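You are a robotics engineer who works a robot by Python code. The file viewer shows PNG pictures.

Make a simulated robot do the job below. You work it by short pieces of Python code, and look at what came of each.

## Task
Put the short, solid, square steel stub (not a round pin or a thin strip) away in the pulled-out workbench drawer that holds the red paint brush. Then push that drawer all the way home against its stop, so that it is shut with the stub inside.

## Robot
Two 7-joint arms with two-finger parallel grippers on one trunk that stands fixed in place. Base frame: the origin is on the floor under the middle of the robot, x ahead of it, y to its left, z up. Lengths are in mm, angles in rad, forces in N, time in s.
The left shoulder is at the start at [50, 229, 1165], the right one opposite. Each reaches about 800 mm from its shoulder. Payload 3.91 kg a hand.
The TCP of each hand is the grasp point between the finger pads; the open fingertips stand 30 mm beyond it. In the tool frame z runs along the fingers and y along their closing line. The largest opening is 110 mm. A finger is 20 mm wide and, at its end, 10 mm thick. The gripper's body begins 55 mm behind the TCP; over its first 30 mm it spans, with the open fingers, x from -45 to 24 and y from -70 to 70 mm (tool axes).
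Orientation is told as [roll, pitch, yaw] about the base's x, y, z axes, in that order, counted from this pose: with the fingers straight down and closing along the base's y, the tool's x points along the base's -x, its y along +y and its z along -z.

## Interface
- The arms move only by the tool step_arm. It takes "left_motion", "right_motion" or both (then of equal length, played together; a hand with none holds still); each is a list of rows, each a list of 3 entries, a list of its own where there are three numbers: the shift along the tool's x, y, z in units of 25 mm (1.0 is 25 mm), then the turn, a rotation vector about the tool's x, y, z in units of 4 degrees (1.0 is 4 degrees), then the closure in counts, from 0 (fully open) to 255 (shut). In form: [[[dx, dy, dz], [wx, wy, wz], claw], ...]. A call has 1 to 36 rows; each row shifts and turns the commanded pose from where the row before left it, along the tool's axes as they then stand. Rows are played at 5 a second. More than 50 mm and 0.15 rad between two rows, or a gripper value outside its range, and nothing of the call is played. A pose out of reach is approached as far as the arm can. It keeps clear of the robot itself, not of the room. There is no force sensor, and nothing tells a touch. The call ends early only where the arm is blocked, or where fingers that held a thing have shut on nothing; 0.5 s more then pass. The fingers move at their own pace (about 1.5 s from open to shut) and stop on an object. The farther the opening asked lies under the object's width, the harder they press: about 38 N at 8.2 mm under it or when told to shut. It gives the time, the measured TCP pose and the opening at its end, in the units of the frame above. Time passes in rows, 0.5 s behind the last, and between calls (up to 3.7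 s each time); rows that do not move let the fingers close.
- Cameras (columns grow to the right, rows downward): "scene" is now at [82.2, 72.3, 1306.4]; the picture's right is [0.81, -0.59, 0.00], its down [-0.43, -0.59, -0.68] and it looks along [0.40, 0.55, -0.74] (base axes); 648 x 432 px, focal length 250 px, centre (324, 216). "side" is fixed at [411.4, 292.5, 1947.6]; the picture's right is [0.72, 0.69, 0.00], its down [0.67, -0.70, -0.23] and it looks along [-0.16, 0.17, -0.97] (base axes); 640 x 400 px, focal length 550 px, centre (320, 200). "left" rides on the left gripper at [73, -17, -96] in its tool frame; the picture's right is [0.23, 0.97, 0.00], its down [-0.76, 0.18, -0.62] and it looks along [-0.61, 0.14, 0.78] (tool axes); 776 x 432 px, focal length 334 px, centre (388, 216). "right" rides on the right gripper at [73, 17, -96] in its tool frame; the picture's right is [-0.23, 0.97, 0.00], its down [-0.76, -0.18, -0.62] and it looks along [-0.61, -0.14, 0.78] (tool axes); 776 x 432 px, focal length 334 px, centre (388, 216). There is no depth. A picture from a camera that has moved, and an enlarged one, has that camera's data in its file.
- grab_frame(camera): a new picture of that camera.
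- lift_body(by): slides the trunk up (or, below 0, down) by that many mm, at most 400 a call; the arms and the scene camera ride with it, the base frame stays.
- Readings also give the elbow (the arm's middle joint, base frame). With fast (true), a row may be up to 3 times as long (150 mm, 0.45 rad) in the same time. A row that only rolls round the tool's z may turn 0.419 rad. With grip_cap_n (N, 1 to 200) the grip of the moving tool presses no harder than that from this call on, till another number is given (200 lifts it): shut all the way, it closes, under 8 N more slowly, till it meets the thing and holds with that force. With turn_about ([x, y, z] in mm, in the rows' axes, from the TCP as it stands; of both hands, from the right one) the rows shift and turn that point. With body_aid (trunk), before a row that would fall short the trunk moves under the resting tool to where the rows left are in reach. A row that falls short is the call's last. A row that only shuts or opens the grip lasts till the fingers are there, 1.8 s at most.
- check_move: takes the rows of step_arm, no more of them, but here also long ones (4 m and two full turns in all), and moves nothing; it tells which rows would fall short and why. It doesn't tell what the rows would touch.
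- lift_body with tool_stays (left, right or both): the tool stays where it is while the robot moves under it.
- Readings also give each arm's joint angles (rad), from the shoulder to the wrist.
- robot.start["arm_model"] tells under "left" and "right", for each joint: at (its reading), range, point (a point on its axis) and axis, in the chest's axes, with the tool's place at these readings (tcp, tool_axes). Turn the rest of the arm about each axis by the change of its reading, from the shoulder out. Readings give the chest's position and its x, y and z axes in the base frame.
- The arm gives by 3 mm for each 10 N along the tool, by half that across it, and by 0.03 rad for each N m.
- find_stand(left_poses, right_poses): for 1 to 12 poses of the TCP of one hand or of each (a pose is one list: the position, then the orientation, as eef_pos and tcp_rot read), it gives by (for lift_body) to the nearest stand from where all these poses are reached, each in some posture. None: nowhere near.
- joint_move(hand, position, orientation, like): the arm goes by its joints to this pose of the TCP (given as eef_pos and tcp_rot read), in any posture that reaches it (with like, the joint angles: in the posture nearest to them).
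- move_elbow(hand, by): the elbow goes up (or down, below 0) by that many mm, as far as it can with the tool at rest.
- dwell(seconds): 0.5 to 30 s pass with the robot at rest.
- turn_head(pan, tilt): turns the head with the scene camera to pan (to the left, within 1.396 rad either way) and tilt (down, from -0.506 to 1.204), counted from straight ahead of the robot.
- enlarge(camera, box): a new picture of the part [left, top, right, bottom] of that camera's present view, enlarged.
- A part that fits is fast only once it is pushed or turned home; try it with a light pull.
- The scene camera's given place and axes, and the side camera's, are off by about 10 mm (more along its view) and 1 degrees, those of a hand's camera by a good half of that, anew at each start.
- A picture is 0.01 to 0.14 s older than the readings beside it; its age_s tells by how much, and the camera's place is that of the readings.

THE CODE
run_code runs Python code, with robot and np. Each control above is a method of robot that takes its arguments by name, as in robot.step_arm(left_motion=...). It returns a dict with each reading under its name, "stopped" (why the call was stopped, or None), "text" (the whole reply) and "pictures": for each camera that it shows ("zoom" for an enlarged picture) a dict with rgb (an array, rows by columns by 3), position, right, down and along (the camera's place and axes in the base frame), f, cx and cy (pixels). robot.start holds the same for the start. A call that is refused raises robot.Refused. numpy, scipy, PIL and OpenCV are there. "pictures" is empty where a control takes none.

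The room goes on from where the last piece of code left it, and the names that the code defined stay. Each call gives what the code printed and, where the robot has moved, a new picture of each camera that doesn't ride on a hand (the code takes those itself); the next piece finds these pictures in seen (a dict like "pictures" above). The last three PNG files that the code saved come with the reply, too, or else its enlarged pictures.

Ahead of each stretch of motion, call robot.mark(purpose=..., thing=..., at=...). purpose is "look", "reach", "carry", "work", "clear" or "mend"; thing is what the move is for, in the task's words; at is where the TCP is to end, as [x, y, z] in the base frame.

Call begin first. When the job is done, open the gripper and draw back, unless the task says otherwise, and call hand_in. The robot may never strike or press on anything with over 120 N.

Request:
begin()

```text
The code runs in /workdir/runs/start0.
time_s: 0.0
left_eef_pos: [266.5, 382.2, 1179.7]
left_tcp_rot: [0.002, -0.002, 0.0]
left_opening: 109.9
left_joint angles: [0.49, 2.087, -0.03, 2.112, 2.229, -1.731, 0.457]
left_elbow: [-1.6, 499.2, 1307.6]
right_eef_pos: [352.6, 0.5, 1198.9]
right_tcp_rot: [0.0, -0.001, -0.001]
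right_opening: 110.0
right_joint angles: [2.145, 0.264, -1.496, 1.662, -0.991, 1.728, -1.676]
right_elbow: [305.7, -294.8, 1330.1]
trunk travel left (down, up): [-385.0, 118.0]
chest position: [0.0, -0.6, 1166.2]
chest axes: [[1.0, -0.0002, 0.0], [0.0002, 1.0, 0.0], [0.0, 0.0, 1.0]]
head pan, tilt: [0.939, 0.827]
at 0 s; pictures: scene, side
```

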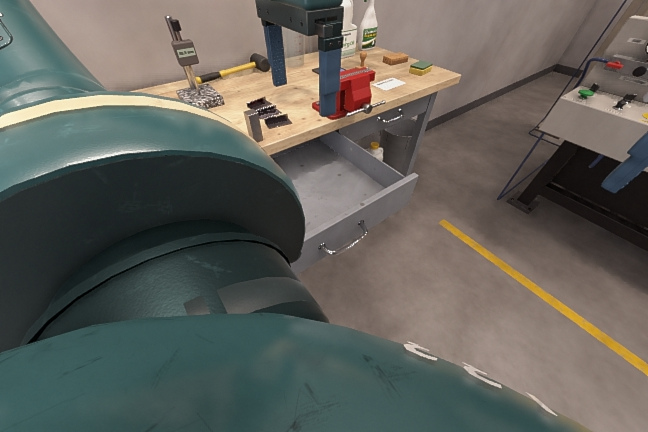

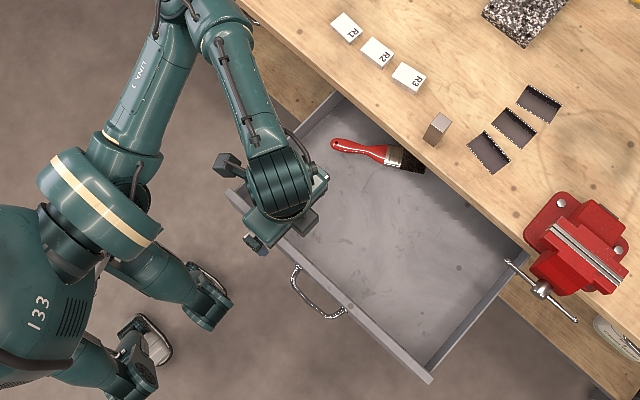

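```python
from PIL import Image
print(robot.start.keys())
print(robot.start['text'])
print(robot.start['arm_model'])
for k,p in robot.start['pictures'].items():
    print(k,{a:b for a,b in p.items() if a!='rgb'})
r=robot.grab_frame(camera='left'); 
p=r['pictures']['left'];print({a:b for a,b in p.items() if a!='rgb'})
Image.fromarray(p['rgb']).save('l0.png'); L0=p
r=robot.enlarge(camera='side',box=[380,80,540,180]); Z1=r['pictures']['zoom']; Image.fromarray(Z1['rgb']).save('z1.png')
print({a:b for a,b in Z1.items() if a!='rgb'})
r=robot.enlarge(camera='scene',box=[210,80,330,160]); Z2=r['pictures']['zoom']; Image.fromarray(Z2['rgb']).save('z2.png')
print({a:b for a,b in Z2.items() if a!='rgb'})
```

```text
dict_keys(['stopped', 'text', 'time_s', 'left_eef_pos', 'left_tcp_rot', 'left_opening', 'left_joint angles', 'left_elbow', 'right_eef_pos', 'right_tcp_rot', 'right_opening', 'right_joint angles', 'right_elbow', 'trunk travel left (down, up)', 'chest position', 'chest axes', 'head pan, tilt', 'pictures', 'arm_model'])
time_s: 0.0
left_eef_pos: [266.5, 382.2, 1179.7]
left_tcp_rot: [0.002, -0.002, 0.0]
left_opening: 109.9
left_joint angles: [0.49, 2.087, -0.03, 2.112, 2.229, -1.731, 0.457]
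left_elbow: [-1.6, 499.2, 1307.6]
right_eef_pos: [352.6, 0.5, 1198.9]
right_tcp_rot: [0.0, -0.001, -0.001]
right_opening: 110.0
right_joint angles: [2.145, 0.264, -1.496, 1.662, -0.991, 1.728, -1.676]
right_elbow: [305.7, -294.8, 1330.1]
trunk travel left (down, up): [-385.0, 118.0]
chest position: [0.0, -0.6, 1166.2]
chest axes: [[1.0, -0.0002, 0.0], [0.0002, 1.0, 0.0], [0.0, 0.0, 1.0]]
head pan, tilt: [0.939, 0.827]
{'left': {'at': [0.49114, 2.08741, -0.02897, 2.11237, 2.22879, -1.73084, 0.4578], 'range': [[-1.15192, 2.96706], [-0.40143, 2.56563], [-2.56563, 2.56563], [0.03491, 2.51327], [-2.86234, 2.86234], [-2.00713, 2.00713], [-3.00197, 3.00197]], 'point': [[50.0, 164.6, 0.0], [50.0, 229.0, 0.0], [28.3, 309.9, 40.5], [-4.4, 498.8, 144.0], [85.9, 472.0, 171.5], [266.5, 383.1, 204.2], [266.6, 383.1, 149.2]], 'axis': [[0.0, -1.0, 0.0], [0.8818, 0.0, 0.4716], [0.233, -0.8695, -0.4356], [0.3842, 0.4938, -0.7801], [-0.8856, 0.436, -0.1602], [-0.4415, -0.8973, -0.0014], [-0.0014, -0.0009, 1.0]], 'slides': [False, False, False, False, False, False, False], 'tcp': [266.8, 383.3, 14.2], 'tool_axes': [[-1.0, -0.0006, -0.0014], [-0.0006, 1.0, 0.0009], [0.0014, 0.0009, -1.0]]}, 'right': {'at': [2.14466, 0.26389, -1.49557, 1.66086, -0.99205, 1.72735, -1.67534], 'range': [[-1.15192, 2.96706], [-0.40143, 2.56563], [-2.56563, 2.56563], [0.03491, 2.51327], [-2.86234, 2.86234], [-2.00713, 2.00713], [-3.00197, 3.00197]], 'point': [[50.0, -164.6, 0.0], [50.0, -229.0, 0.0], [125.4, -253.3, 48.7], [304.9, -290.6, 166.5], [331.3, -199.8, 192.4], [352.5, 0.6, 224.3], [352.5, 0.6, 169.3]], 'axis': [[0.0, -1.0, 0.0], [0.5428, 0.0, -0.8398], [0.8108, -0.2608, 0.524], [-0.5578, -0.0726, 0.8268], [0.1039, 0.9822, 0.1564], [-0.9944, 0.1052, 0.0], [0.0001, 0.0004, -1.0]], 'slides': [False, False,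 False, False, False, False, False], 'tcp': [352.6, 0.7, 34.3], 'tool_axes': [[-1.0, 0.0008, -0.0001], [0.0008, 1.0, 0.0004], [0.0001, 0.0004, -1.0]]}}
scene {'position': array([  82.2,   72.3, 1306.4]), 'right': array([ 0.8069, -0.5907,  0.    ]), 'down': array([-0.4345, -0.5935, -0.6774]), 'along': array([ 0.4002,  0.5466, -0.7356]), 'f': 250.2, 'cx': 324.0, 'cy': 216.0, 'age_s': 0.046}
right {'position': array([ 278.5,   18.2, 1295. ]), 'right': array([0.2298, 0.9732, 0.    ]), 'down': array([ 0.7605, -0.1795,  0.6241]), 'along': array([ 0.6074, -0.1434, -0.7814]), 'f': 334.3, 'cx': 388.0, 'cy': 216.0, 'age_s': 0.045}
left {'position': array([ 194.5,  364.9, 1274.9]), 'right': array([-2.279e-01,  9.737e-01,  3.000e-04]), 'down': array([0.7614, 0.178 , 0.6233]), 'along': array([ 0.6068,  0.1424, -0.782 ]), 'f': 334.3, 'cx': 388.0, 'cy': 216.0, 'age_s': 0.025}
side {'position': array([ 411.4,  292.5, 1947.6]), 'right': array([0.7229, 0.6909, 0.    ]), 'down': array([ 0.6721, -0.7032, -0.2318]), 'along': array([-0.1602,  0.1676, -0.9728]), 'f': 549.5, 'cx': 320.0, 'cy': 200.0, 'age_s': 0.057}
{'position': array([ 194.5,  364.9, 1274.9]), 'right': array([-2.279e-01,  9.737e-01,  3.000e-04]), 'down': array([0.7614, 0.178 , 0.6233]), 'along': array([ 0.6068,  0.1424, -0.782 ]), 'f': 334.3, 'cx': 388.0, 'cy': 216.0, 'age_s': 0.025}
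{'position': array([ 411.4,  292.5, 1947.6]), 'right': array([0.7229, 0.6909, 0.    ]), 'down': array([ 0.6721, -0.7032, -0.2318]), 'along': array([-0.1602,  0.1676, -0.9728]), 'f': 2198.0, 'cx': -240.0, 'cy': 480.0, 'age_s': 0.057}
{'position': array([  82.2,   72.3, 1306.4]), 'right': array([ 0.8069, -0.5907,  0.    ]), 'down': array([-0.4345, -0.5935, -0.6774]), 'along': array([ 0.4002,  0.5466, -0.7356]), 'f': 1351.3, 'cx': 615.6, 'cy': 734.4, 'age_s': 0.046}
at 0 s; pictures: l0.png, z1.png, z2.png
```

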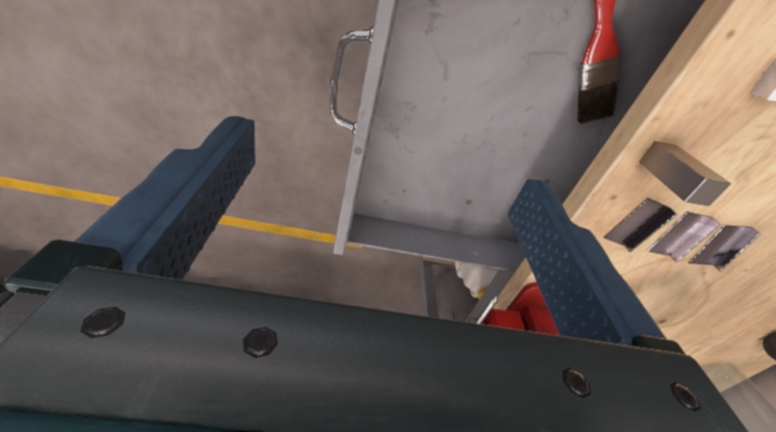

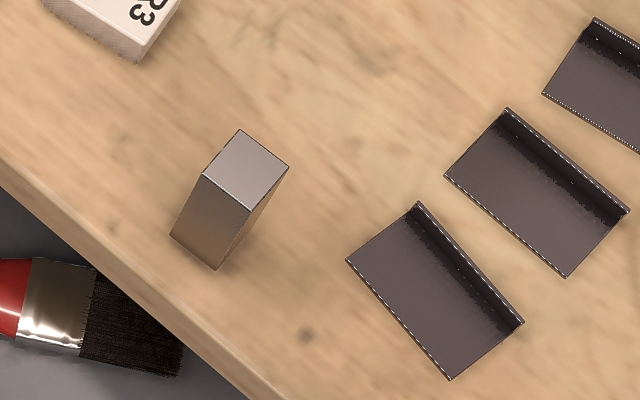

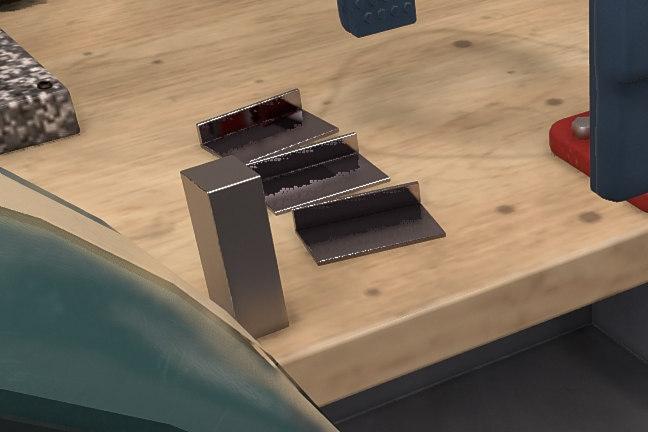

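```python
def ray(p,u,v):
    d=np.array(p['along'])+np.array(p['right'])*(u-p['cx'])/p['f']+np.array(p['down'])*(v-p['cy'])/p['f']
    return np.array(p['position'],float),d/np.linalg.norm(d)
def tri(*obs):
    A=np.zeros((3,3));b=np.zeros(3);R=[ray(*o) for o in obs]
    for o,d in R:
        M=np.eye(3)-np.outer(d,d);A+=M;b+=M@o
    x=np.linalg.solve(A,b)
    return x.round(1),[round(float(np.linalg.norm(np.cross(x-o,d))),1) for o,d in R]
def onz(p,u,v,z):
    o,d=ray(p,u,v);return (o+d*(z-o[2])/d[2]).round(1)
def proj(p,x):
    q=np.array(x)-p['position'];a=q@p['along']
    return np.array([p['cx']+p['f']*(q@p['right'])/a,p['cy']+p['f']*(q@p['down'])/a]).round(1)
def zoom(cam,box,name):
    r=robot.enlarge(camera=cam,box=box); Z=r['pictures']['zoom']; Image.fromarray(Z['rgb']).save(name); return Z
Z3=zoom('left',[610,120,754,220],'z3.png')
Z4=zoom('side',[200,160,520,400],'z4.png')
Z5=zoom('scene',[260,110,460,290],'z5.png')
for Z in (Z3,Z4,Z5): print(Z['rgb'].shape,Z['f'],Z['cx'],Z['cy'])
```

```text
(432, 776, 3) 1444.2 -882.1 414.7
(400, 640, 3) 915.8 253.3 66.7
(432, 648, 3) 600.6 237.6 254.4
at 0 s; pictures: z3.png, z4.png, z5.png
```

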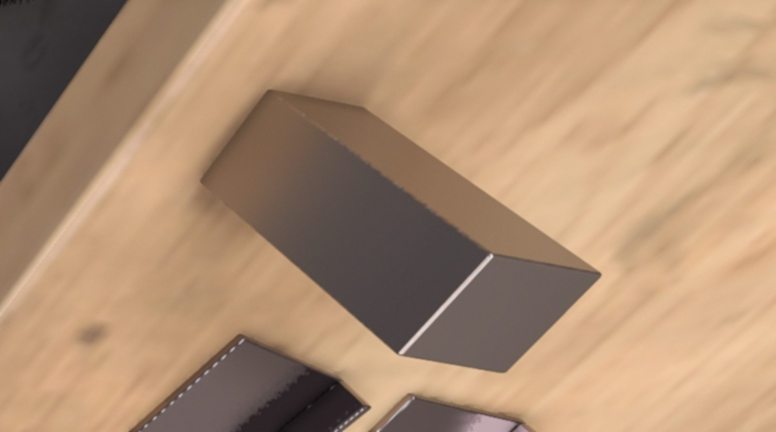

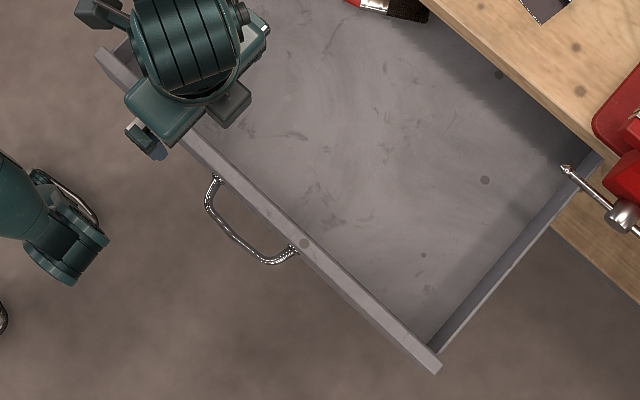

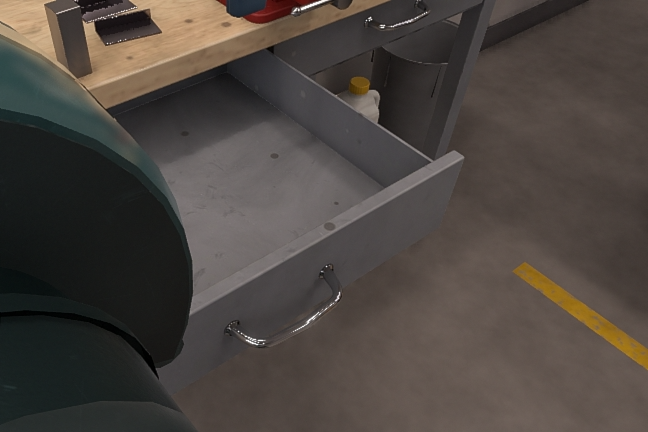

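```python
S0=robot.start['pictures']['side'];C0=robot.start['pictures']['scene']
pts={
't--':[(Z1,203,174),(Z2,208,193),(Z3,492,255)],
't-+':[(Z1,240,129),(Z2,181,172),(Z3,600,273)],
't++':[(Z1,289,167),(Z2,232,155),(Z3,506,372)],
't+-':[(Z1,251,210),(Z2,260,177),(Z3,401,354)],
'b+-':[(Z1,216,269),(Z2,288,325),(Z3,202,181)],
'b--':[(Z1,170,235),(Z3,271,90)],
'knot':[(Z1,305,334),(Z2,373,292),(Z3,92,334)],
'frontspot':[(Z4,304,243),(Z5,329,227),(L0,358,150)],
'floorspot':[(Z4,485,180),(Z5,274,156),(L0,468.5,202)],
'floorspot2':[(Z4,423,255),(Z5,336,203),(L0,403,193)],
'floorspot3':[(Z4,499,75),(Z5,184.5,133)],
'frontcorner':[(Z4,436,374),(Z5,464,157),(L0,334,253)],
'frontcorner_in':[(Z4,442,365),(Z5,454,151),(L0,343,254)],
'h1':[(Z4,217,178),(Z5,232,328),(L0,371,35)],
'h2':[(Z4,294,249),(Z5,326,271),(L0,354,128)],
}
for k,o in pts.items():
    print(k,tri(*o), [tri(o[i],o[j])[0] for i in range(len(o)) for j in range(i)] if len(o)>2 else '')
Z6=zoom('side',[220,0,540,200],'z6.png')
Z7=zoom('side',[440,0,640,125],'z7.png')
Z8=zoom('scene',[120,0,470,160],'z8.png')
```

```text
t-- (array([ 298.2,  702.1, 1000.8]), [4.8, 1.8, 5.2]) [array([ 300.6,  700.7, 1002.2]), array([298.1, 704.9, 996. ]), array([ 292.6,  692.3, 1008.3])]
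t-+ (array([ 296.4,  730. , 1001.2]), [4.3, 2.0, 5.0]) [array([ 298.8,  728.6, 1002.7]), array([296.2, 733. , 996.2]), array([ 290.2,  716.3, 1010.3])]
t++ (array([ 324.7,  731.7, 1001.3]), [4.5, 2.2, 5.2]) [array([ 327.1,  729.9, 1003.1]), array([324.7, 734.8, 996.1]), array([ 317.7,  718.5, 1010.2])]
t+- (array([ 326.1,  704.2, 1000.2]), [4.1, 2.0, 5.0]) [array([ 328.4,  702.5, 1001.9]), array([326. , 707. , 995.4]), array([ 320.7,  695.4, 1006.9])]
b+- (array([326.1, 704.7, 918.6]), [5.0, 2.0, 5.5]) [array([328.5, 702.9, 920.5]), array([326.2, 708.3, 911.7]), array([320.8, 697.8, 925.7])]
b-- (array([297.6, 705.2, 913.8]), [5.3, 5.3]) 
knot (array([380.2, 710. , 917.2]), [4.3, 2.6, 5.6]) [array([382.4, 707.6, 920. ]), array([380.6, 713.9, 909.6]), array([374.3, 702.8, 924.3])]
frontspot (array([418. , 371.7, 864.3]), [5.3, 4.4, 6.7]) [array([419.4, 369.2, 870.7]), array([421.6, 371.7, 843.2]), array([413.3, 372.4, 869.3])]
floorspot (array([533.2, 599.5, 759.8]), [5.5, 4.0, 6.4]) [array([534.2, 596.1, 765.9]), array([537.3, 603.6, 743.7]), array([525.6, 596.1, 767.9])]
floorspot2 (array([538.9, 472.2, 760. ]), [4.7, 3.2, 4.3]) [array([539.3, 470. , 764.8]), array([542.8, 473.2, 747. ]), array([533.7, 471.8, 765.4])]
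floorspot3 (array([457.1, 713. , 770.6]), [3.1, 3.1]) 
frontcorner (array([626.2, 366.9, 860.7]), [3.2, 5.3, 6.3]) [array([625.9, 365.3, 868.1]), array([631. , 366.5, 847.1]), array([618.9, 366.5, 866.3])]
frontcorner_in (array([624.6, 380.8, 861.4]), [4.9, 5.5, 6.9]) [array([623.6, 377.8, 869.8]), array([629.6, 380.7, 847.1]), array([620. , 382. , 864.6])]
h1 (array([285.7, 360. , 810.2]), [6.6, 2.9, 6.5]) [array([287.8, 356.8, 816.1]), array([286.3, 360. , 772.9]), array([283.1, 362.1, 813.1])]
h2 (array([414. , 361.7, 806.7]), [5.4, 4.3, 6.5]) [array([415.8, 359.9, 812.7]), array([418.2, 361.2, 781.5]), array([408.1, 361.8, 814.3])]
at 0 s; pictures: z6.png, z7.png, z8.png
```

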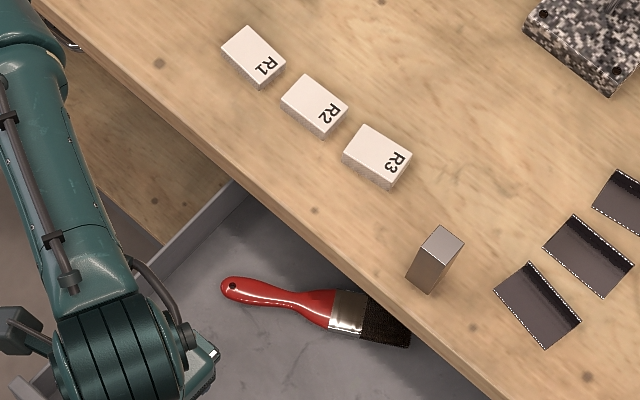

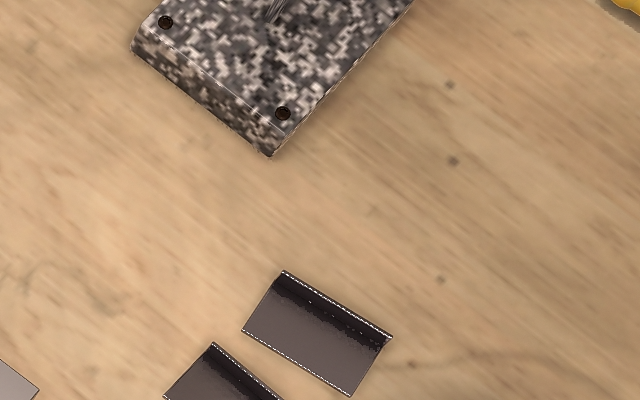

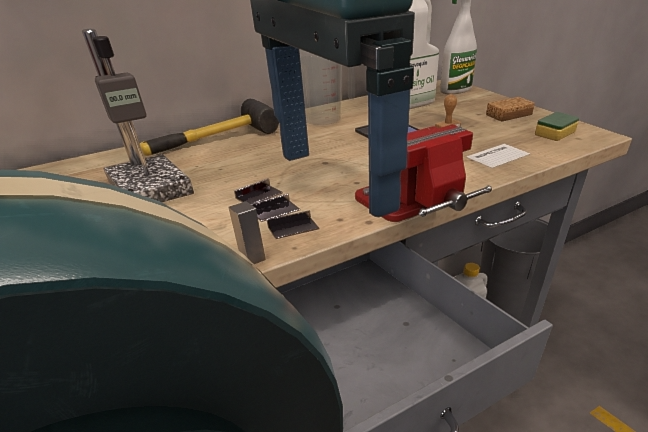

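```python
R0=robot.grab_frame(camera='right')['pictures']['right']; Image.fromarray(R0['rgb']).save('r0.png')
Z9=zoom('scene',[310,85,445,200],'z9.png')
Z10=zoom('scene',[290,165,425,280],'z10.png')
```

```text
at 0 s; pictures: r0.png, z9.png, z10.png
```

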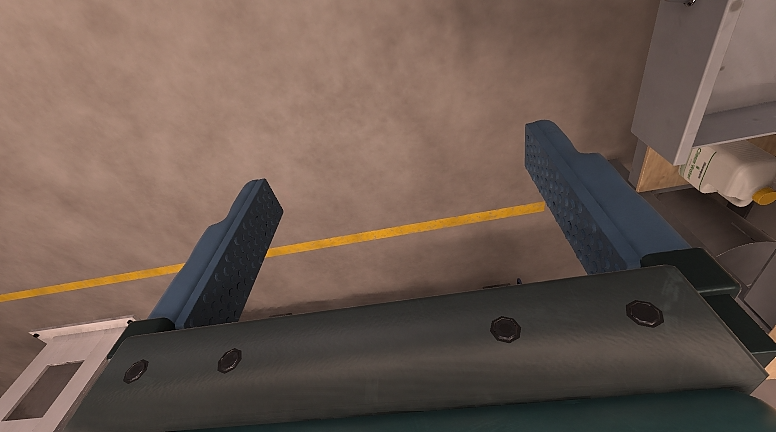

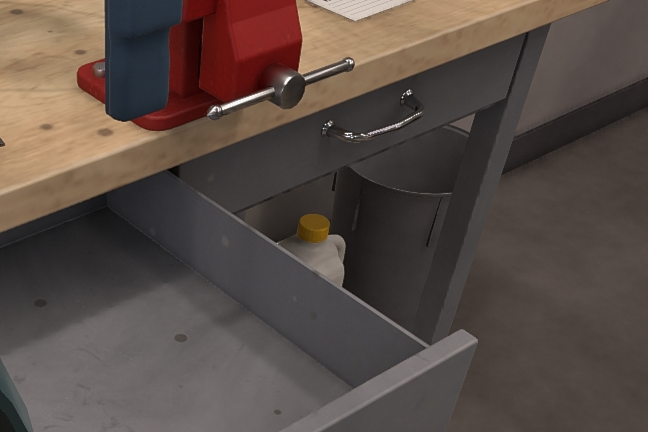

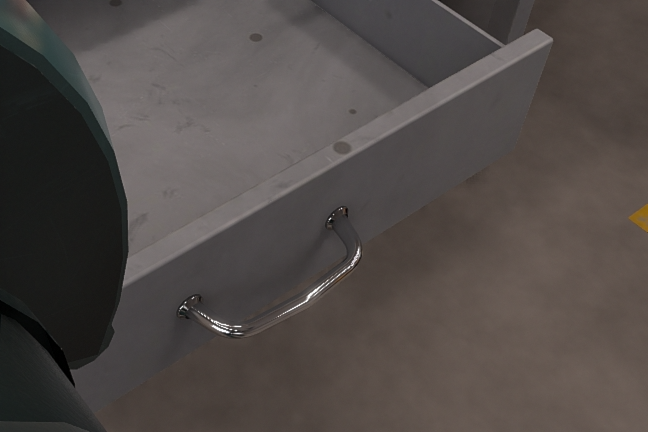

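```python
Z11=zoom('right',[600,0,776,180],'z11.png')
Z12=zoom('left',[200,100,580,280],'z12.png')
Z13=zoom('scene',[240,40,360,120],'z13.png')
for Z in (Z11,Z12,Z13): print(Z['rgb'].shape,Z['f'],Z['cx'],Z['cy'])
```

```text
(432, 776, 3) 802.3 -155.2 518.4
(432, 776, 3) 682.7 383.9 269.1
(432, 648, 3) 1351.3 453.6 950.4
at 0 s; pictures: z11.png, z12.png, z13.png
```

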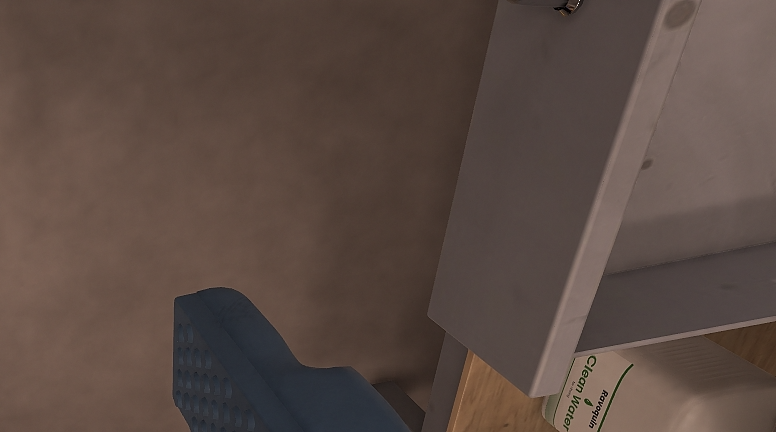

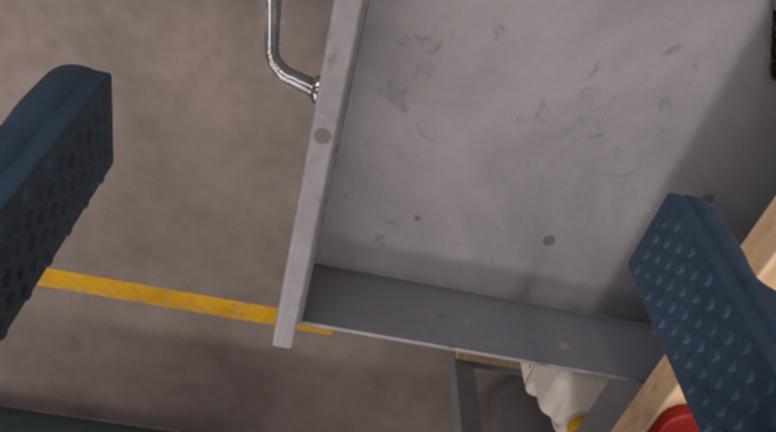

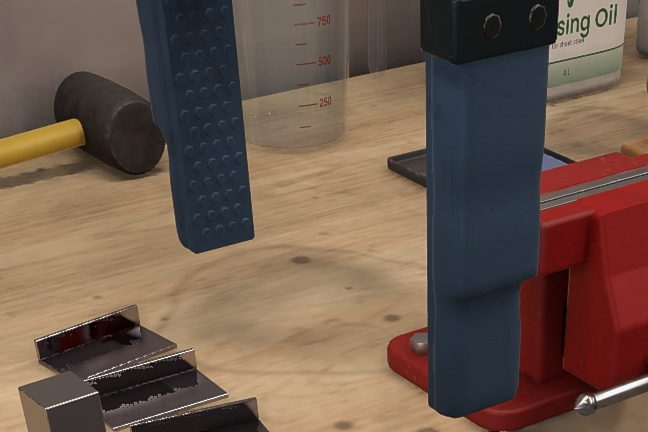

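```python
from scipy.spatial.transform import Rotation as Rot
from scipy.optimize import least_squares
for Z in (S0,Z1,Z4,Z6,Z7): Z['cam']='side'
for Z in (C0,Z2,Z5,Z8,Z9,Z10,Z13): Z['cam']='scene'
for Z in (L0,Z3,Z12): Z['cam']='left'
for Z in (R0,Z11): Z['cam']='right'
for x in (256.5,276.5):
    for y in (327.2,437.2): print(x,y,proj(Z12,[x,y,1149.7]),proj(Z13,[x,y,1149.7]))
for x in (342.6,362.6):
    for y in (-54.5,55.5): print(x,y,proj(R0,[x,y,1168.9]))
pts['frontspot']=[(Z4,304,243),(Z10,342,148),(Z12,322,135),(Z11,679,14)]
pts['floorspot']=[(Z4,485,180),(Z10,255.5,37.5),(Z12,549,241)]
pts['floorspot2']=[(Z4,423,255),(Z10,353,112),(Z12,417,218),(Z11,647,164)]
pts['floorspot3']=[(Z4,499,75),(Z9,40,303),(Z12,708,199)]
pts['frontcorner']=[(Z4,435,374),(Z10,553,39),(Z12,273,346),(Z11,531,397)]
pts['frontcorner_in']=[(Z4,442,365),(Z10,537,29),(Z12,291,348),(Z11,559,392)]
pts['frontcorner_bot']=[(Z10,518,141),(Z11,428,316)]
pts['wallspot']=[(Z9,225,241),(Z12,563,346)]
pts['h2']=[(Z4,295,248),(Z10,337,217),(Z12,317,90)]
known=[(Z12,668,194,[256.5,437.2,1149.7]),(Z12,628,264,[276.5,437.2,1149.7]),(Z12,111,73,[256.5,327.2,1149.7]),(Z12,113,162,[276.5,327.2,1149.7]),
(Z13,192,253,[256.5,437.2,1149.7]),(Z13,254,238,[276.5,437.2,1149.7]),
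(R0,525,124,[342.6,55.5,1168.9]),(R0,525,167,[362.6,55.5,1168.9]),(R0,265,178,[342.6,-54.5,1168.9]),(R0,283,211,[362.6,-54.5,1168.9])]
cams=['side','scene','left','right']
CAL={c:np.zeros(6) for c in cams}
def cor(p,cal=None):
    c=(cal or CAL)[p['cam']]
    M=np.array([p['right'],p['down'],p['along']]).T
    M2=M@Rot.from_rotvec(c[3:]).as_matrix()
    q=dict(p);q['position']=np.array(p['position'])+M@c[:3];q['right'],q['down'],q['along']=M2.T
    return q
def ba(pts,known,extra=None):
    names=list(pts)
    x0=np.concatenate([np.zeros(24)]+[tri(*pts[n])[0] for n in names])
    def res(x):
        cal={c:x[6*i:6*i+6] for i,c in enumerate(cams)};r=[]
        P={n:x[24+3*i:27+3*i] for i,n in enumerate(names)}
        def pr(p,X,u,v):
            p=cor(p,cal);q=np.array(X)-p['position'];a=q@p['along']
            return np.array([p['cx']+p['f']*(q@p['right'])/a-u,p['cy']+p['f']*(q@p['down'])/a-v]),a
        for n in names:
            for p,u,v in pts[n]:
                e,a=pr(p,P[n],u,v); r+=list(e/max(1.2,p['f']*0.0008))
        for p,u,v,X in known:
            e,a=pr(p,X,u,v); r+=list(e*a/p['f']/1.0)
        for c in cams:
            s=1 if c in('side','scene') else .6
            r+=list(cal[c]/(s*np.array([6,6,10,.011,.011,.011])))
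        if extra: r+=extra(P)
        return np.array(r)
    s=least_squares(res,x0,x_scale='jac')
    cov=np.linalg.inv(s.jac.T@s.jac);sd=np.sqrt(np.diag(cov))
    print('cost',s.cost,len(s.fun)-len(x0))
    for i,c in enumerate(cams): CAL[c]=s.x[6*i:6*i+6];print(c,CAL[c].round(3))
    P={n:s.x[24+3*i:27+3*i] for i,n in enumerate(names)}
    for i,n in enumerate(names): print(n,P[n].round(1),sd[24+3*i:27+3*i].round(1))
    return P
def extra(P):
    return [(P['floorspot'][2]-P['floorspot2'][2])/.5,(P['floorspot'][2]-P['floorspot3'][2])/.5,(P['knot'][2]-P['b+-'][2])/.5,(P['knot'][2]-P['b--'][2])/.5,(P['frontspot'][2]-P['frontcorner_in'][2])/1,(P['h1'][2]-P['h2'][2])/1]+list((P['t+-']-P['b+-'])[:2]/.5)
P=ba(pts,known,extra)
```

```text
256.5 327.2 [117.1  72.2] [412.2 446.8]
256.5 437.2 [647.2 185. ] [190.3 296.1]
276.5 327.2 [117.9 162. ] [478.9 423.6]
276.5 437.2 [607.2 257.3] [251.3 279.6]
342.6 -54.5 [261.4 177.8]
342.6 55.5 [517.1 123.3]
362.6 -54.5 [280.6 212.5]
362.6 55.5 [516.9 166.3]
cost 17.440546296689426 81
side [ 9.720e-01  6.300e-01  7.759e+00  6.000e-03 -1.000e-03  6.000e-03]
scene [-2.746e+00  6.021e+00  7.279e+00 -4.000e-03  1.000e-03  1.000e-03]
left [-1.258e+00 -2.227e+00  6.639e+00 -3.000e-03 -3.000e-03 -4.000e-03]
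right [-1.061 -1.537  2.809 -0.008 -0.007 -0.006]
t-- [298.6 708.  987.9] [1.6 3.9 2.6]
t-+ [297.  736.1 987.9] [1.7 4.2 2.7]
t++ [325.4 737.3 988.5] [1.8 4.1 2.7]
t+- [327.  709.6 987.7] [1.8 3.8 2.6]
b+- [326.8 709.7 905.3] [1.8 3.9 3.3]
b-- [298.1 708.4 905.3] [1.7 3.9 3.3]
knot [380.8 713.5 905.2] [2.2 4.  3.3]
frontspot [415.7 371.6 859.6] [2.  1.6 3.2]
floorspot [531.9 599.5 752.2] [3.3 3.6 4.9]
floorspot2 [535.8 472.5 752.2] [3.3 2.6 4.9]
floorspot3 [455.7 720.1 752.2] [2.9 4.6 4.9]
frontcorner [620.7 365.6 858.4] [3.4 2.  3.5]
frontcorner_in [619.5 380.  859.4] [3.3 1.9 3.3]
h1 [284.3 360.9 801.6] [1.6 1.8 3.9]
h2 [411.9 362.8 801.4] [2.2 1.7 3.9]
frontcorner_bot [613.6 359.1 757.4] [4.7 3.3 5.9]
wallspot [609.1 633.7 807.7] [5.5 5.  6. ]
at 0 s; pictures: none, as the robot has not moved
```

```python
def ctri(*o): return tri(*[(cor(p),u,v) for p,u,v in o])
def cz(p,u,v,z): return onz(cor(p),u,v,z)
def onax(p,u,v,ax,val):
    o,d=ray(cor(p),u,v);return (o+d*(val-o[ax])/d[ax]).round(1)
print('wall top',ctri((Z10,505,45),(Z12,298,324),(Z11,575,353)))
print('wall line',cz(Z4,436,355,850),cz(Z4,602,159,850),'| scene',cz(Z9,429,346,850),cz(Z9,168,170,850),'| left',cz(Z12,298,324,850),cz(Z12,640,383,850))
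print('floor line',cz(Z9,353,388,752),cz(Z9,108,207,752),cz(Z9,0,246,752),cz(Z12,316,264,752),cz(Z12,650,322,752))
print('other wall',cz(Z6,233,181,850),cz(Z6,150,260,850))
print('front ends',cz(Z4,95,56,859),cz(Z4,435,374,859))
print('bench edge',cz(Z6,28,0,905),cz(Z6,500,398,905),cz(Z2,285,362,905),cz(Z2,648,226,905),cz(Z8,631,138,905))
print('bench under',onax(Z2,320,407,1,684),onax(Z2,648,280,1,684))
print('brush',cz(Z6,221,286,760),cz(Z6,408,347,760),cz(Z6,365,292,760))
print('handle',ctri((Z10,240,330),(Z4,208,205),(L0,340,46)),cz(Z4,235,238,801),cz(Z10,300,303,801),cz(L0,335,82,801))
print('closed handle feet',cz(Z9,327,129,801.5),cz(Z9,407,97,801.5),'open',cz(Z10,189,306,801.5),cz(Z10,337,217,801.5))
print('closed bottom',cz(Z9,234,212,748),cz(Z9,505,97,748),'open',cz(Z10,518,141,748),cz(Z10,100,410,748))
print('vise handle',ctri((Z9,213,112),(Z4,565,168)))
print('R3',cz(Z6,411,153,920),cz(Z6,391,183,920),'strip',cz(Z1,346,259,905),cz(Z1,418,203,920))
```

```text
wall top (array([593.5, 383.5, 855.2]), [2.7, 1.2, 2.3])
wall line [609.6 383.3 850. ] [607.6 689.5 850. ] | scene [594.8 387.1 850. ] [597.6 707.6 850. ] | left [598.8 382.6 850. ] [599.3 695.  850. ]
floor line [609.6 455.7 752. ] [609.6 822.7 752. ] [475.8 827.3 752. ] [610.1 391.7 752. ] [605.5 739.9 752. ]
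other wall [ 86.4 686.2 850. ] [ 84.1 560.3 850. ]
front ends [ 78.7 361.8 859. ] [620.4 366.3 859. ]
bench edge [-198.1  669.3  905. ] [446.1 677.4 905. ] [308.7 678.5 905. ] [551.3 683.2 905. ] [1272.7  685.   905. ]
bench under [325.5 684.  867.7] [552.8 684.  869.1]
brush [137.4 615.  760. ] [338.7 705.8 760. ] [260.9 721.6 760. ]
handle (array([300.7, 326.8, 806.2]), [3.0, 2.3, 4.7]) [350.4 322.4 801. ] [343.7 322.  801. ] [352.4 324.8 801. ]
closed handle feet [850.1 742.8 801.5] [979.9 743.9 801.5] open [284.4 362.1 801.5] [411.8 362.4 801.5]
closed bottom [717.9 739.  748. ] [1178.6  741.8  748. ] open [625.2 366.9 748. ] [211.2 360.6 748. ]
vise handle (array([567.1, 617.7, 949.3]), [0.6, 0.6])
R3 [217.2 806.8 920. ] [224.  768.2 920. ] strip [370.1 758.2 905. ] [377.8 798.2 920. ]
at 0 s; pictures: none, as the robot has not moved
```

```python
from scipy.interpolate import CubicSpline, PchipInterpolator
B=np.diag([-1.,1,-1])
def RM(rpy): return Rot.from_euler('xyz',rpy).as_matrix()@B
def rows_from(p0,R0_,poses,claws):
    rows=[];p=np.array(p0,float);R=R0_
    for (q,Q),c in zip(poses,claws):
        d=R.T@(np.array(q)-p)/25;w=Rot.from_matrix(R.T@Q).as_rotvec()/np.radians(4)
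        rows.append([[float(a) for a in d],[float(a) for a in w],float(c)]);p=np.array(q,float);R=Q
    return rows
def claw(op): return round(255*(1-op/110))
st=robot.start
for roll,yaw in ((70,0),(75,0),(70,-10)):
    ro=np.radians(roll);ya=np.radians(yaw)
    W=[([312,723,1050],[0,0,.052]),([312,723,965],[0,0,.052]),([315,700,1000],[0,0,.05]),([345,540,980],[0,0,0]),([348,520,812],[0,0,0]),([348,510,930],[0,0,0]),([348,380,950],[ro/2,0,ya/2]),([348,270,900],[ro*.9,0,ya]),([348,260,812],[ro,0,ya]),([348,400,812],[ro,0,ya]),([348,550,812],[ro,0,ya]),([348,680,812],[ro,0,ya])]
    rows=rows_from(st['left_eef_pos'],RM(st['left_tcp_rot']),[(p,RM(r)) for p,r in W],[0]*len(W))
    print(roll,yaw,robot.check_move(left_motion=rows)['text'])
```

```text
70 0 every row is in reach
75 0 every row is in reach
70 -10 every row is in reach
at 0 s; pictures: scene, side
```

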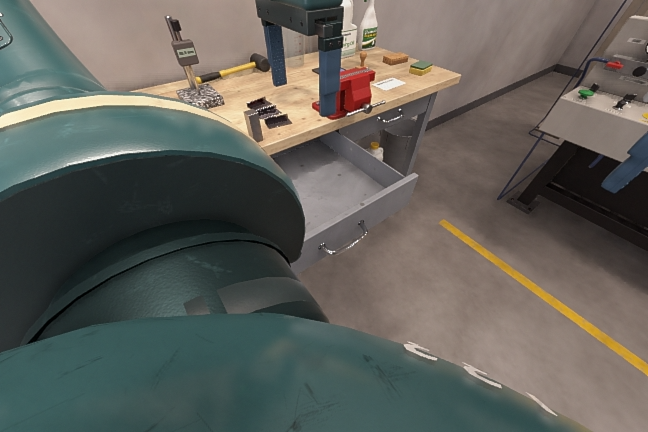

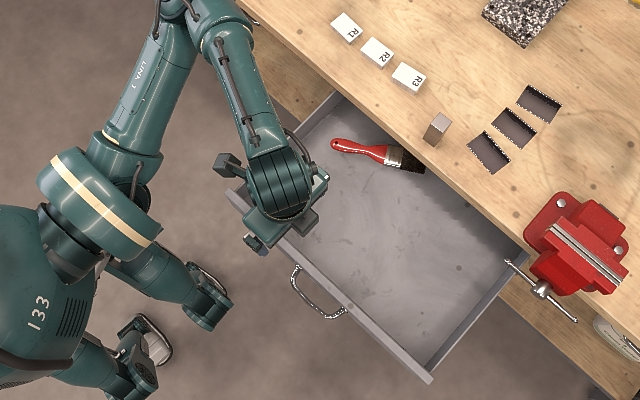

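```python
def plan(p0,R0_,c0,W,step=38,rstep=0.11,ramp=3):
    # W: list of (pos, R, claw); one flowing path with eased ends
    Pp=np.array([p0]+[w[0] for w in W],float);Rs=[R0_]+[w[1] for w in W];Cs=np.array([c0]+[w[2] for w in W],float)
    V=np.array([Rot.from_matrix(R@R0_.T).as_rotvec() for R in Rs])
    s=np.r_[0,np.cumsum(np.maximum(np.linalg.norm(np.diff(Pp,axis=0),axis=1),1e-3))]
    f=PchipInterpolator(s,np.c_[Pp,V,Cs]);ss=np.linspace(0,s[-1],2000);X=f(ss)
    c=np.r_[0,np.cumsum(np.maximum(np.linalg.norm(np.diff(X[:,:3],axis=0),axis=1)/step,np.linalg.norm(np.diff(X[:,3:6],axis=0),axis=1)/rstep))]
    n=1
    while True:
        i=np.arange(n);v=np.minimum(1,np.minimum(i+.7,n-i-.3)/ramp)
        if v.sum()>=c[-1]:break
        n+=1
    Y=f(np.interp(np.cumsum(v)/v.sum()*c[-1],c,ss))
    poses=[(y[:3],Rot.from_rotvec(y[3:6]).as_matrix()@R0_) for y in Y]
    return rows_from(p0,R0_,poses,np.clip(np.round(Y[:,6]),0,255)),Y
def hand(name):
    p=robot.grab_frame(camera='left')['pictures']['left'];p['cam']='left';Image.fromarray(p['rgb']).save(name);return p
def zoom(cam,box,name):
    Z=robot.enlarge(camera=cam,box=box)['pictures']['zoom'];Z['cam']=cam;Image.fromarray(Z['rgb']).save(name);return Z
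c70=claw(70)
rows,Y=plan(st['left_eef_pos'],RM(st['left_tcp_rot']),0,[([300,630,1125],RM([0,0,.04]),c70*.75),([312,723,1045],RM([0,0,.052]),c70)])
print(Y.round(2))
robot.mark(purpose='reach',thing='square steel stub',at=[312,723,965])
st=robot.step_arm(left_motion=rows);print(st['text'])
L1=hand('l1.png')
u,v=proj(cor(L1),[312,723,960]);print(u,v)
Z14=zoom('left',[int(u-97),int(v-54),int(u+97),int(v+54)],'z14.png')
```

```text
[[ 2.67670e+02  3.90690e+02  1.17963e+03 -0.00000e+00  0.00000e+00
   0.00000e+00  2.51000e+00]
 [ 2.70510e+02  4.11290e+02  1.17890e+03 -0.00000e+00  0.00000e+00
   1.00000e-02  8.57000e+00]
 [ 2.74980e+02  4.43920e+02  1.17611e+03 -0.00000e+00  0.00000e+00
   1.00000e-02  1.81000e+01]
 [ 2.79900e+02  4.79920e+02  1.17074e+03 -0.00000e+00  0.00000e+00
   2.00000e-02  2.84700e+01]
 [ 2.84730e+02  5.15520e+02  1.16314e+03 -0.00000e+00  0.00000e+00
   2.00000e-02  3.85800e+01]
 [ 2.89460e+02  5.50650e+02  1.15351e+03 -0.00000e+00  0.00000e+00
   3.00000e-02  4.83900e+01]
 [ 2.94080e+02  5.85250e+02  1.14213e+03 -0.00000e+00  0.00000e+00
   3.00000e-02  5.78500e+01]
 [ 2.98600e+02  6.19370e+02  1.12929e+03 -0.00000e+00  0.00000e+00
   4.00000e-02  6.69600e+01]
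 [ 3.02880e+02  6.52010e+02  1.11320e+03 -0.00000e+00  0.00000e+00
   4.00000e-02  7.54500e+01]
 [ 3.06570e+02  6.80490e+02  1.09037e+03 -0.00000e+00  0.00000e+00
   5.00000e-02  8.26700e+01]
 [ 3.09530e+02  7.03570e+02  1.06690e+03 -0.00000e+00  0.00000e+00
   5.00000e-02  8.83500e+01]
 [ 3.11290e+02  7.17390e+02  1.05144e+03 -0.00000e+00  0.00000e+00
   5.00000e-02  9.16700e+01]
 [ 3.12000e+02  7.23000e+02  1.04500e+03 -0.00000e+00  0.00000e+00
   5.00000e-02  9.30000e+01]]
time_s: 3.0
left_eef_pos: [310.1, 724.2, 1043.8]
left_tcp_rot: [0.002, 0.004, 0.054]
left_opening: 70.6
left_joint angles: [-0.159, 1.756, 0.063, 0.927, 1.773, -1.604, -0.567]
left_elbow: [81.5, 533.5, 1220.1]
right_eef_pos: [352.6, 0.5, 1198.9]
right_tcp_rot: [0.0, -0.001, -0.001]
right_opening: 110.0
right_joint angles: [2.145, 0.264, -1.496, 1.662, -0.991, 1.728, -1.676]
right_elbow: [305.7, -294.8, 1330.1]
left joints allow a turn about the tool's z of: [2.443, -3.665]
trunk travel left (down, up): [-385.0, 118.0]
chest position: [0.1, -0.6, 1166.1]
chest axes: [[1.0, 0.0, -0.0001], [0.0, 1.0, -0.0001], [0.0001, 0.0001, 1.0]]
head pan, tilt: [0.939, 0.827]
390.8 122.5
at 3 s; pictures: scene, side, l1.png, z14.png
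```

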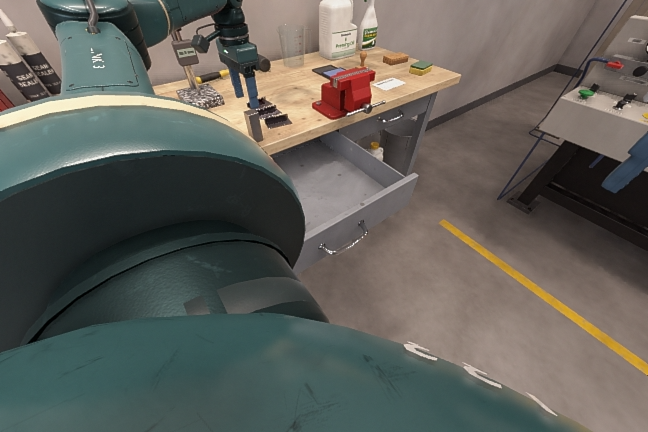

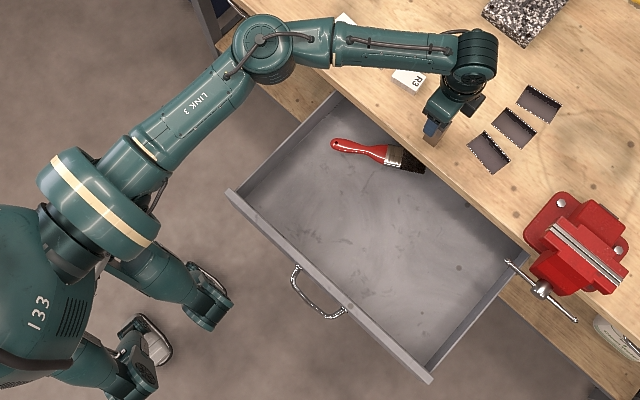

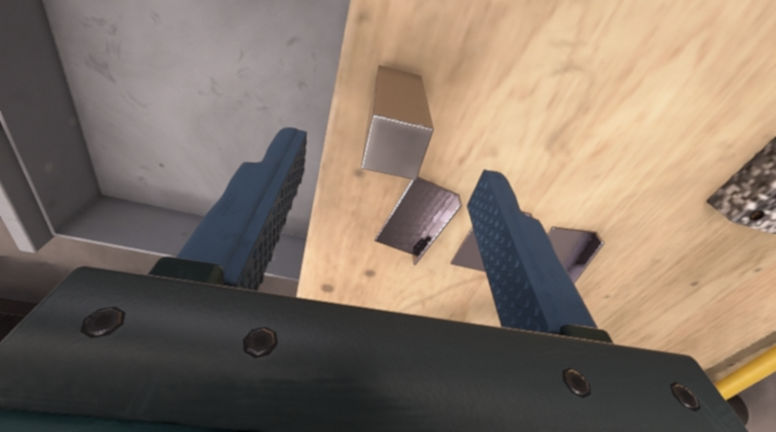

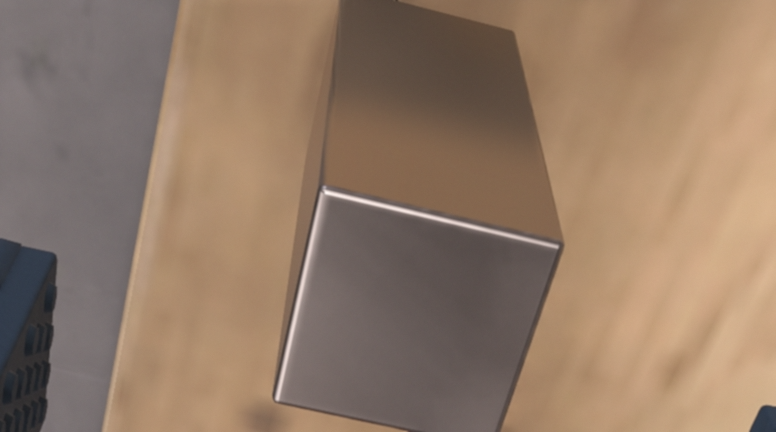

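```python
np.set_printoptions(suppress=True)
for n in ('t--','t-+','t+-','t++','b--'): print(n,proj(cor(Z14),P[n]),proj(cor(L1),P[n]))
pts['t--'].append((Z14,322,185));pts['t-+'].append((Z14,564,243));pts['t+-'].append((Z14,274,402));pts['t++'].append((L1,415,178))
pts['b--'].append((L1,378.5,65.5));pts['b-+']=[(Z3,361,106),(Z14,515,31)]
pts['knot'].append((Z14,266,419))
pts['frontcorner_in'].append((L1,37,250))
P=ba(pts,known,extra)
print(np.mean([P[n] for n in ('t--','t-+','t+-','t++')],axis=0))
```

```text
t-- [295.9 172.6] [367.  111.1]
t-+ [541.4 227.7] [428.3 124.9]
t+- [252.3 392. ] [356.1 166. ]
t++ [471.1 439.9] [410.8 178. ]
b-- [326.2 -28.6] [374.5  60.8]
cost 29.998218171826302 96
side [-0.148 -0.785 -1.506  0.003  0.002  0.009]
scene [-4.085  6.281  2.638 -0.009  0.007  0.001]
left [ 0.036 -2.277  6.062 -0.005 -0.009 -0.004]
right [ 0.317 -2.288  3.019 -0.013 -0.016 -0.005]
t-- [300.9 711.7 983.3] [0.7 0.5 1.2]
t-+ [299.8 740.8 982.9] [0.8 0.6 1.3]
t++ [328.3 741.2 984. ] [0.8 0.8 1.4]
t+- [330.  713.  983.6] [0.8 0.5 1.2]
b+- [329.9 713.3 899.2] [0.8 0.7 1.4]
b-- [301.  712.3 899.2] [0.8 0.7 1.4]
knot [385.  718.  898.9] [0.9 0.6 1.3]
frontspot [419.8 370.5 853.9] [1.2 1.  1.7]
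floorspot [538.6 601.  743.7] [1.8 1.6 2.5]
floorspot2 [542.6 472.  743.7] [1.8 1.3 2.5]
floorspot3 [461.4 723.4 743.7] [1.5 1.9 2.5]
frontcorner [626.7 363.4 853.8] [1.9 1.3 2.1]
frontcorner_in [626.3 378.6 853.5] [1.6 1.2 1.6]
h1 [286.1 359.7 795.4] [1.5 1.2 2.4]
h2 [415.5 361.1 795.3] [1.6 1.1 2.3]
frontcorner_bot [619.4 356.  751.8] [3.7 2.9 4.6]
wallspot [617.  635.6 800.2] [4.3 3.5 4.6]
b-+ [300.  741.2 898.2] [0.8 0.6 1.5]
[314.75006971 726.68318185 983.46270626]
at 3 s; pictures: none, as the robot has not moved
```

```python
rows,Y=plan(st['left_eef_pos'],RM(st['left_tcp_rot']),c70,[([314.5,726.5,1000],RM([0,0,.045]),c70),([314.7,726.7,962],RM([0,0,.045]),c70)],step=28,ramp=2)
rows.append([[0,0,0],[0,0,0],255])
robot.mark(purpose='reach',thing='square steel stub',at=[314.7,726.7,962])
st=robot.step_arm(left_motion=rows);print(st['text'])
G=st
L2=hand('l2.png')
Z15=zoom('scene',[210,80,330,160],'z15.png')
```

```text
time_s: 5.3
left_eef_pos: [316.7, 725.3, 963.1]
left_tcp_rot: [-0.001, -0.007, 0.044]
left_opening: 29.9
left_joint angles: [-0.463, 1.712, 0.147, 0.918, 1.874, -1.395, -0.592]
left_elbow: [88.1, 534.2, 1195.6]
right_eef_pos: [352.5, 0.4, 1198.9]
right_tcp_rot: [0.0, -0.001, -0.001]
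right_opening: 110.0
right_joint angles: [2.145, 0.264, -1.496, 1.662, -0.991, 1.728, -1.676]
right_elbow: [305.7, -294.8, 1330.1]
left joints allow a turn about the tool's z of: [2.269, -3.665]
trunk travel left (down, up): [-385.0, 118.0]
chest position: [0.0, -0.7, 1166.1]
chest axes: [[1.0, 0.0, 0.0], [0.0, 1.0, 0.0001], [0.0, -0.0001, 1.0]]
head pan, tilt: [0.939, 0.827]
at 5 s; pictures: scene, side, l2.png, z15.png
```

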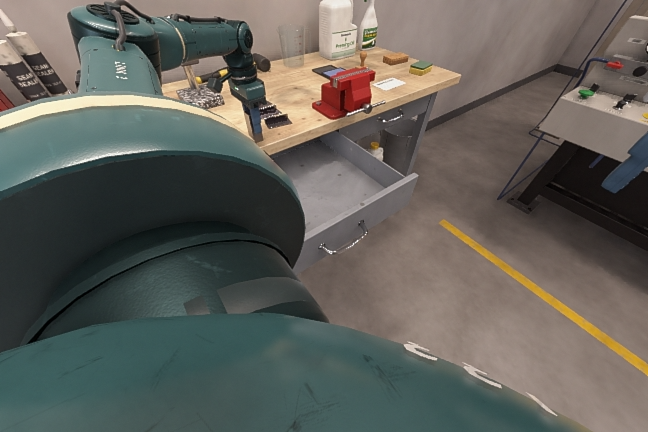

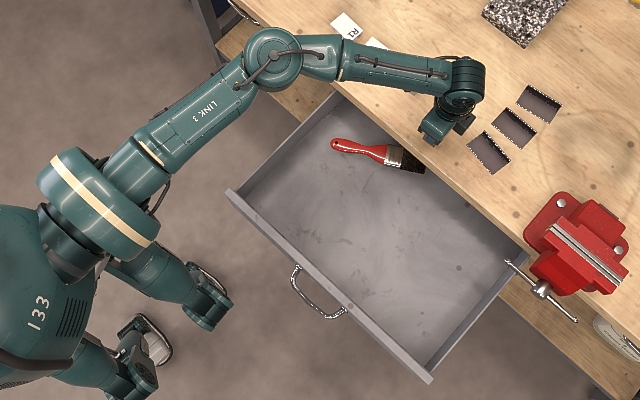

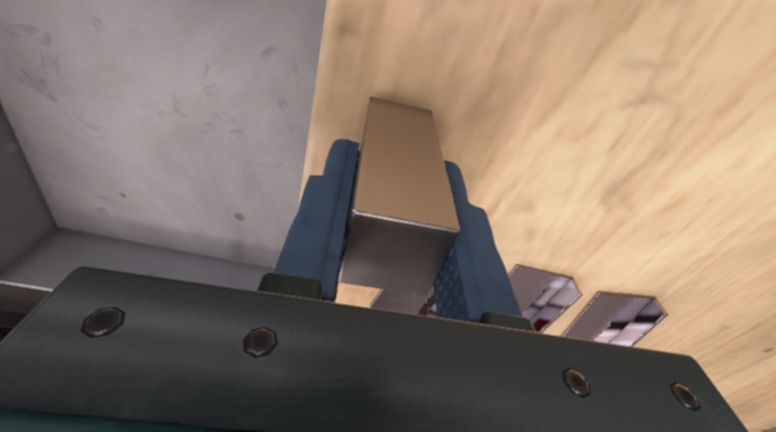

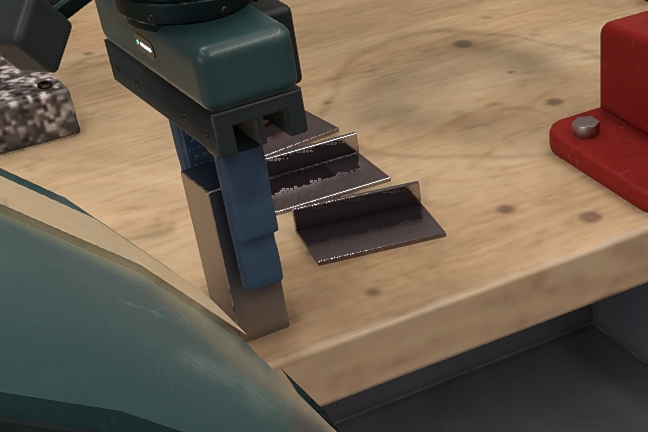

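```python
CMD=[np.array([316.6,725.5,963.2]),RM([-0.002,-0.004,0.043]),255]
def go(W,pre=[],post=[],**k):
    global st,CMD
    rows,Y=plan(*CMD,W,**k)
    st=robot.step_arm(left_motion=pre+rows+post)
    CMD=[np.array(W[-1][0],float),W[-1][1],(post[-1][2] if post else W[-1][2])]
    print(len(rows),'rows; stopped:',st['stopped']);print('\n'.join(l for l in st['text'].split('\n') if not l.startswith('right')))
Rv=RM([0,-0.004,0.02])
robot.mark(purpose='carry',thing='square steel stub',at=[345,520,808])
go([([317,718,990],CMD[1],255),([325,660,1003],CMD[1],255),([338,560,965],Rv,255),([345,522,880],Rv,255),([345,520,825],Rv,255)],step=32)
L3=hand('l3.png')
Z16=zoom('scene',[270,140,390,220],'z16.png')
Z17=zoom('side',[300,150,460,250],'z17.png')
```

```text
14 rows; stopped: None
time_s: 8.7
left_eef_pos: [346.8, 519.9, 825.6]
left_tcp_rot: [-0.002, -0.007, 0.022]
left_opening: 29.9
left_joint angles: [-0.195, 1.154, 0.112, 1.662, 1.155, -1.51, 0.059]
left_elbow: [44.5, 509.8, 1039.3]
left joints allow a turn about the tool's z of: [3.142, -3.316]
trunk travel left (down, up): [-385.0, 118.0]
chest position: [0.3, -0.2, 1166.0]
chest axes: [[1.0, 0.0, -0.0004], [0.0, 1.0, -0.0005], [0.0004, 0.0005, 1.0]]
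head pan, tilt: [0.939, 0.827]
at 9 s; pictures: scene, side, l3.png, z16.png, z17.png
```

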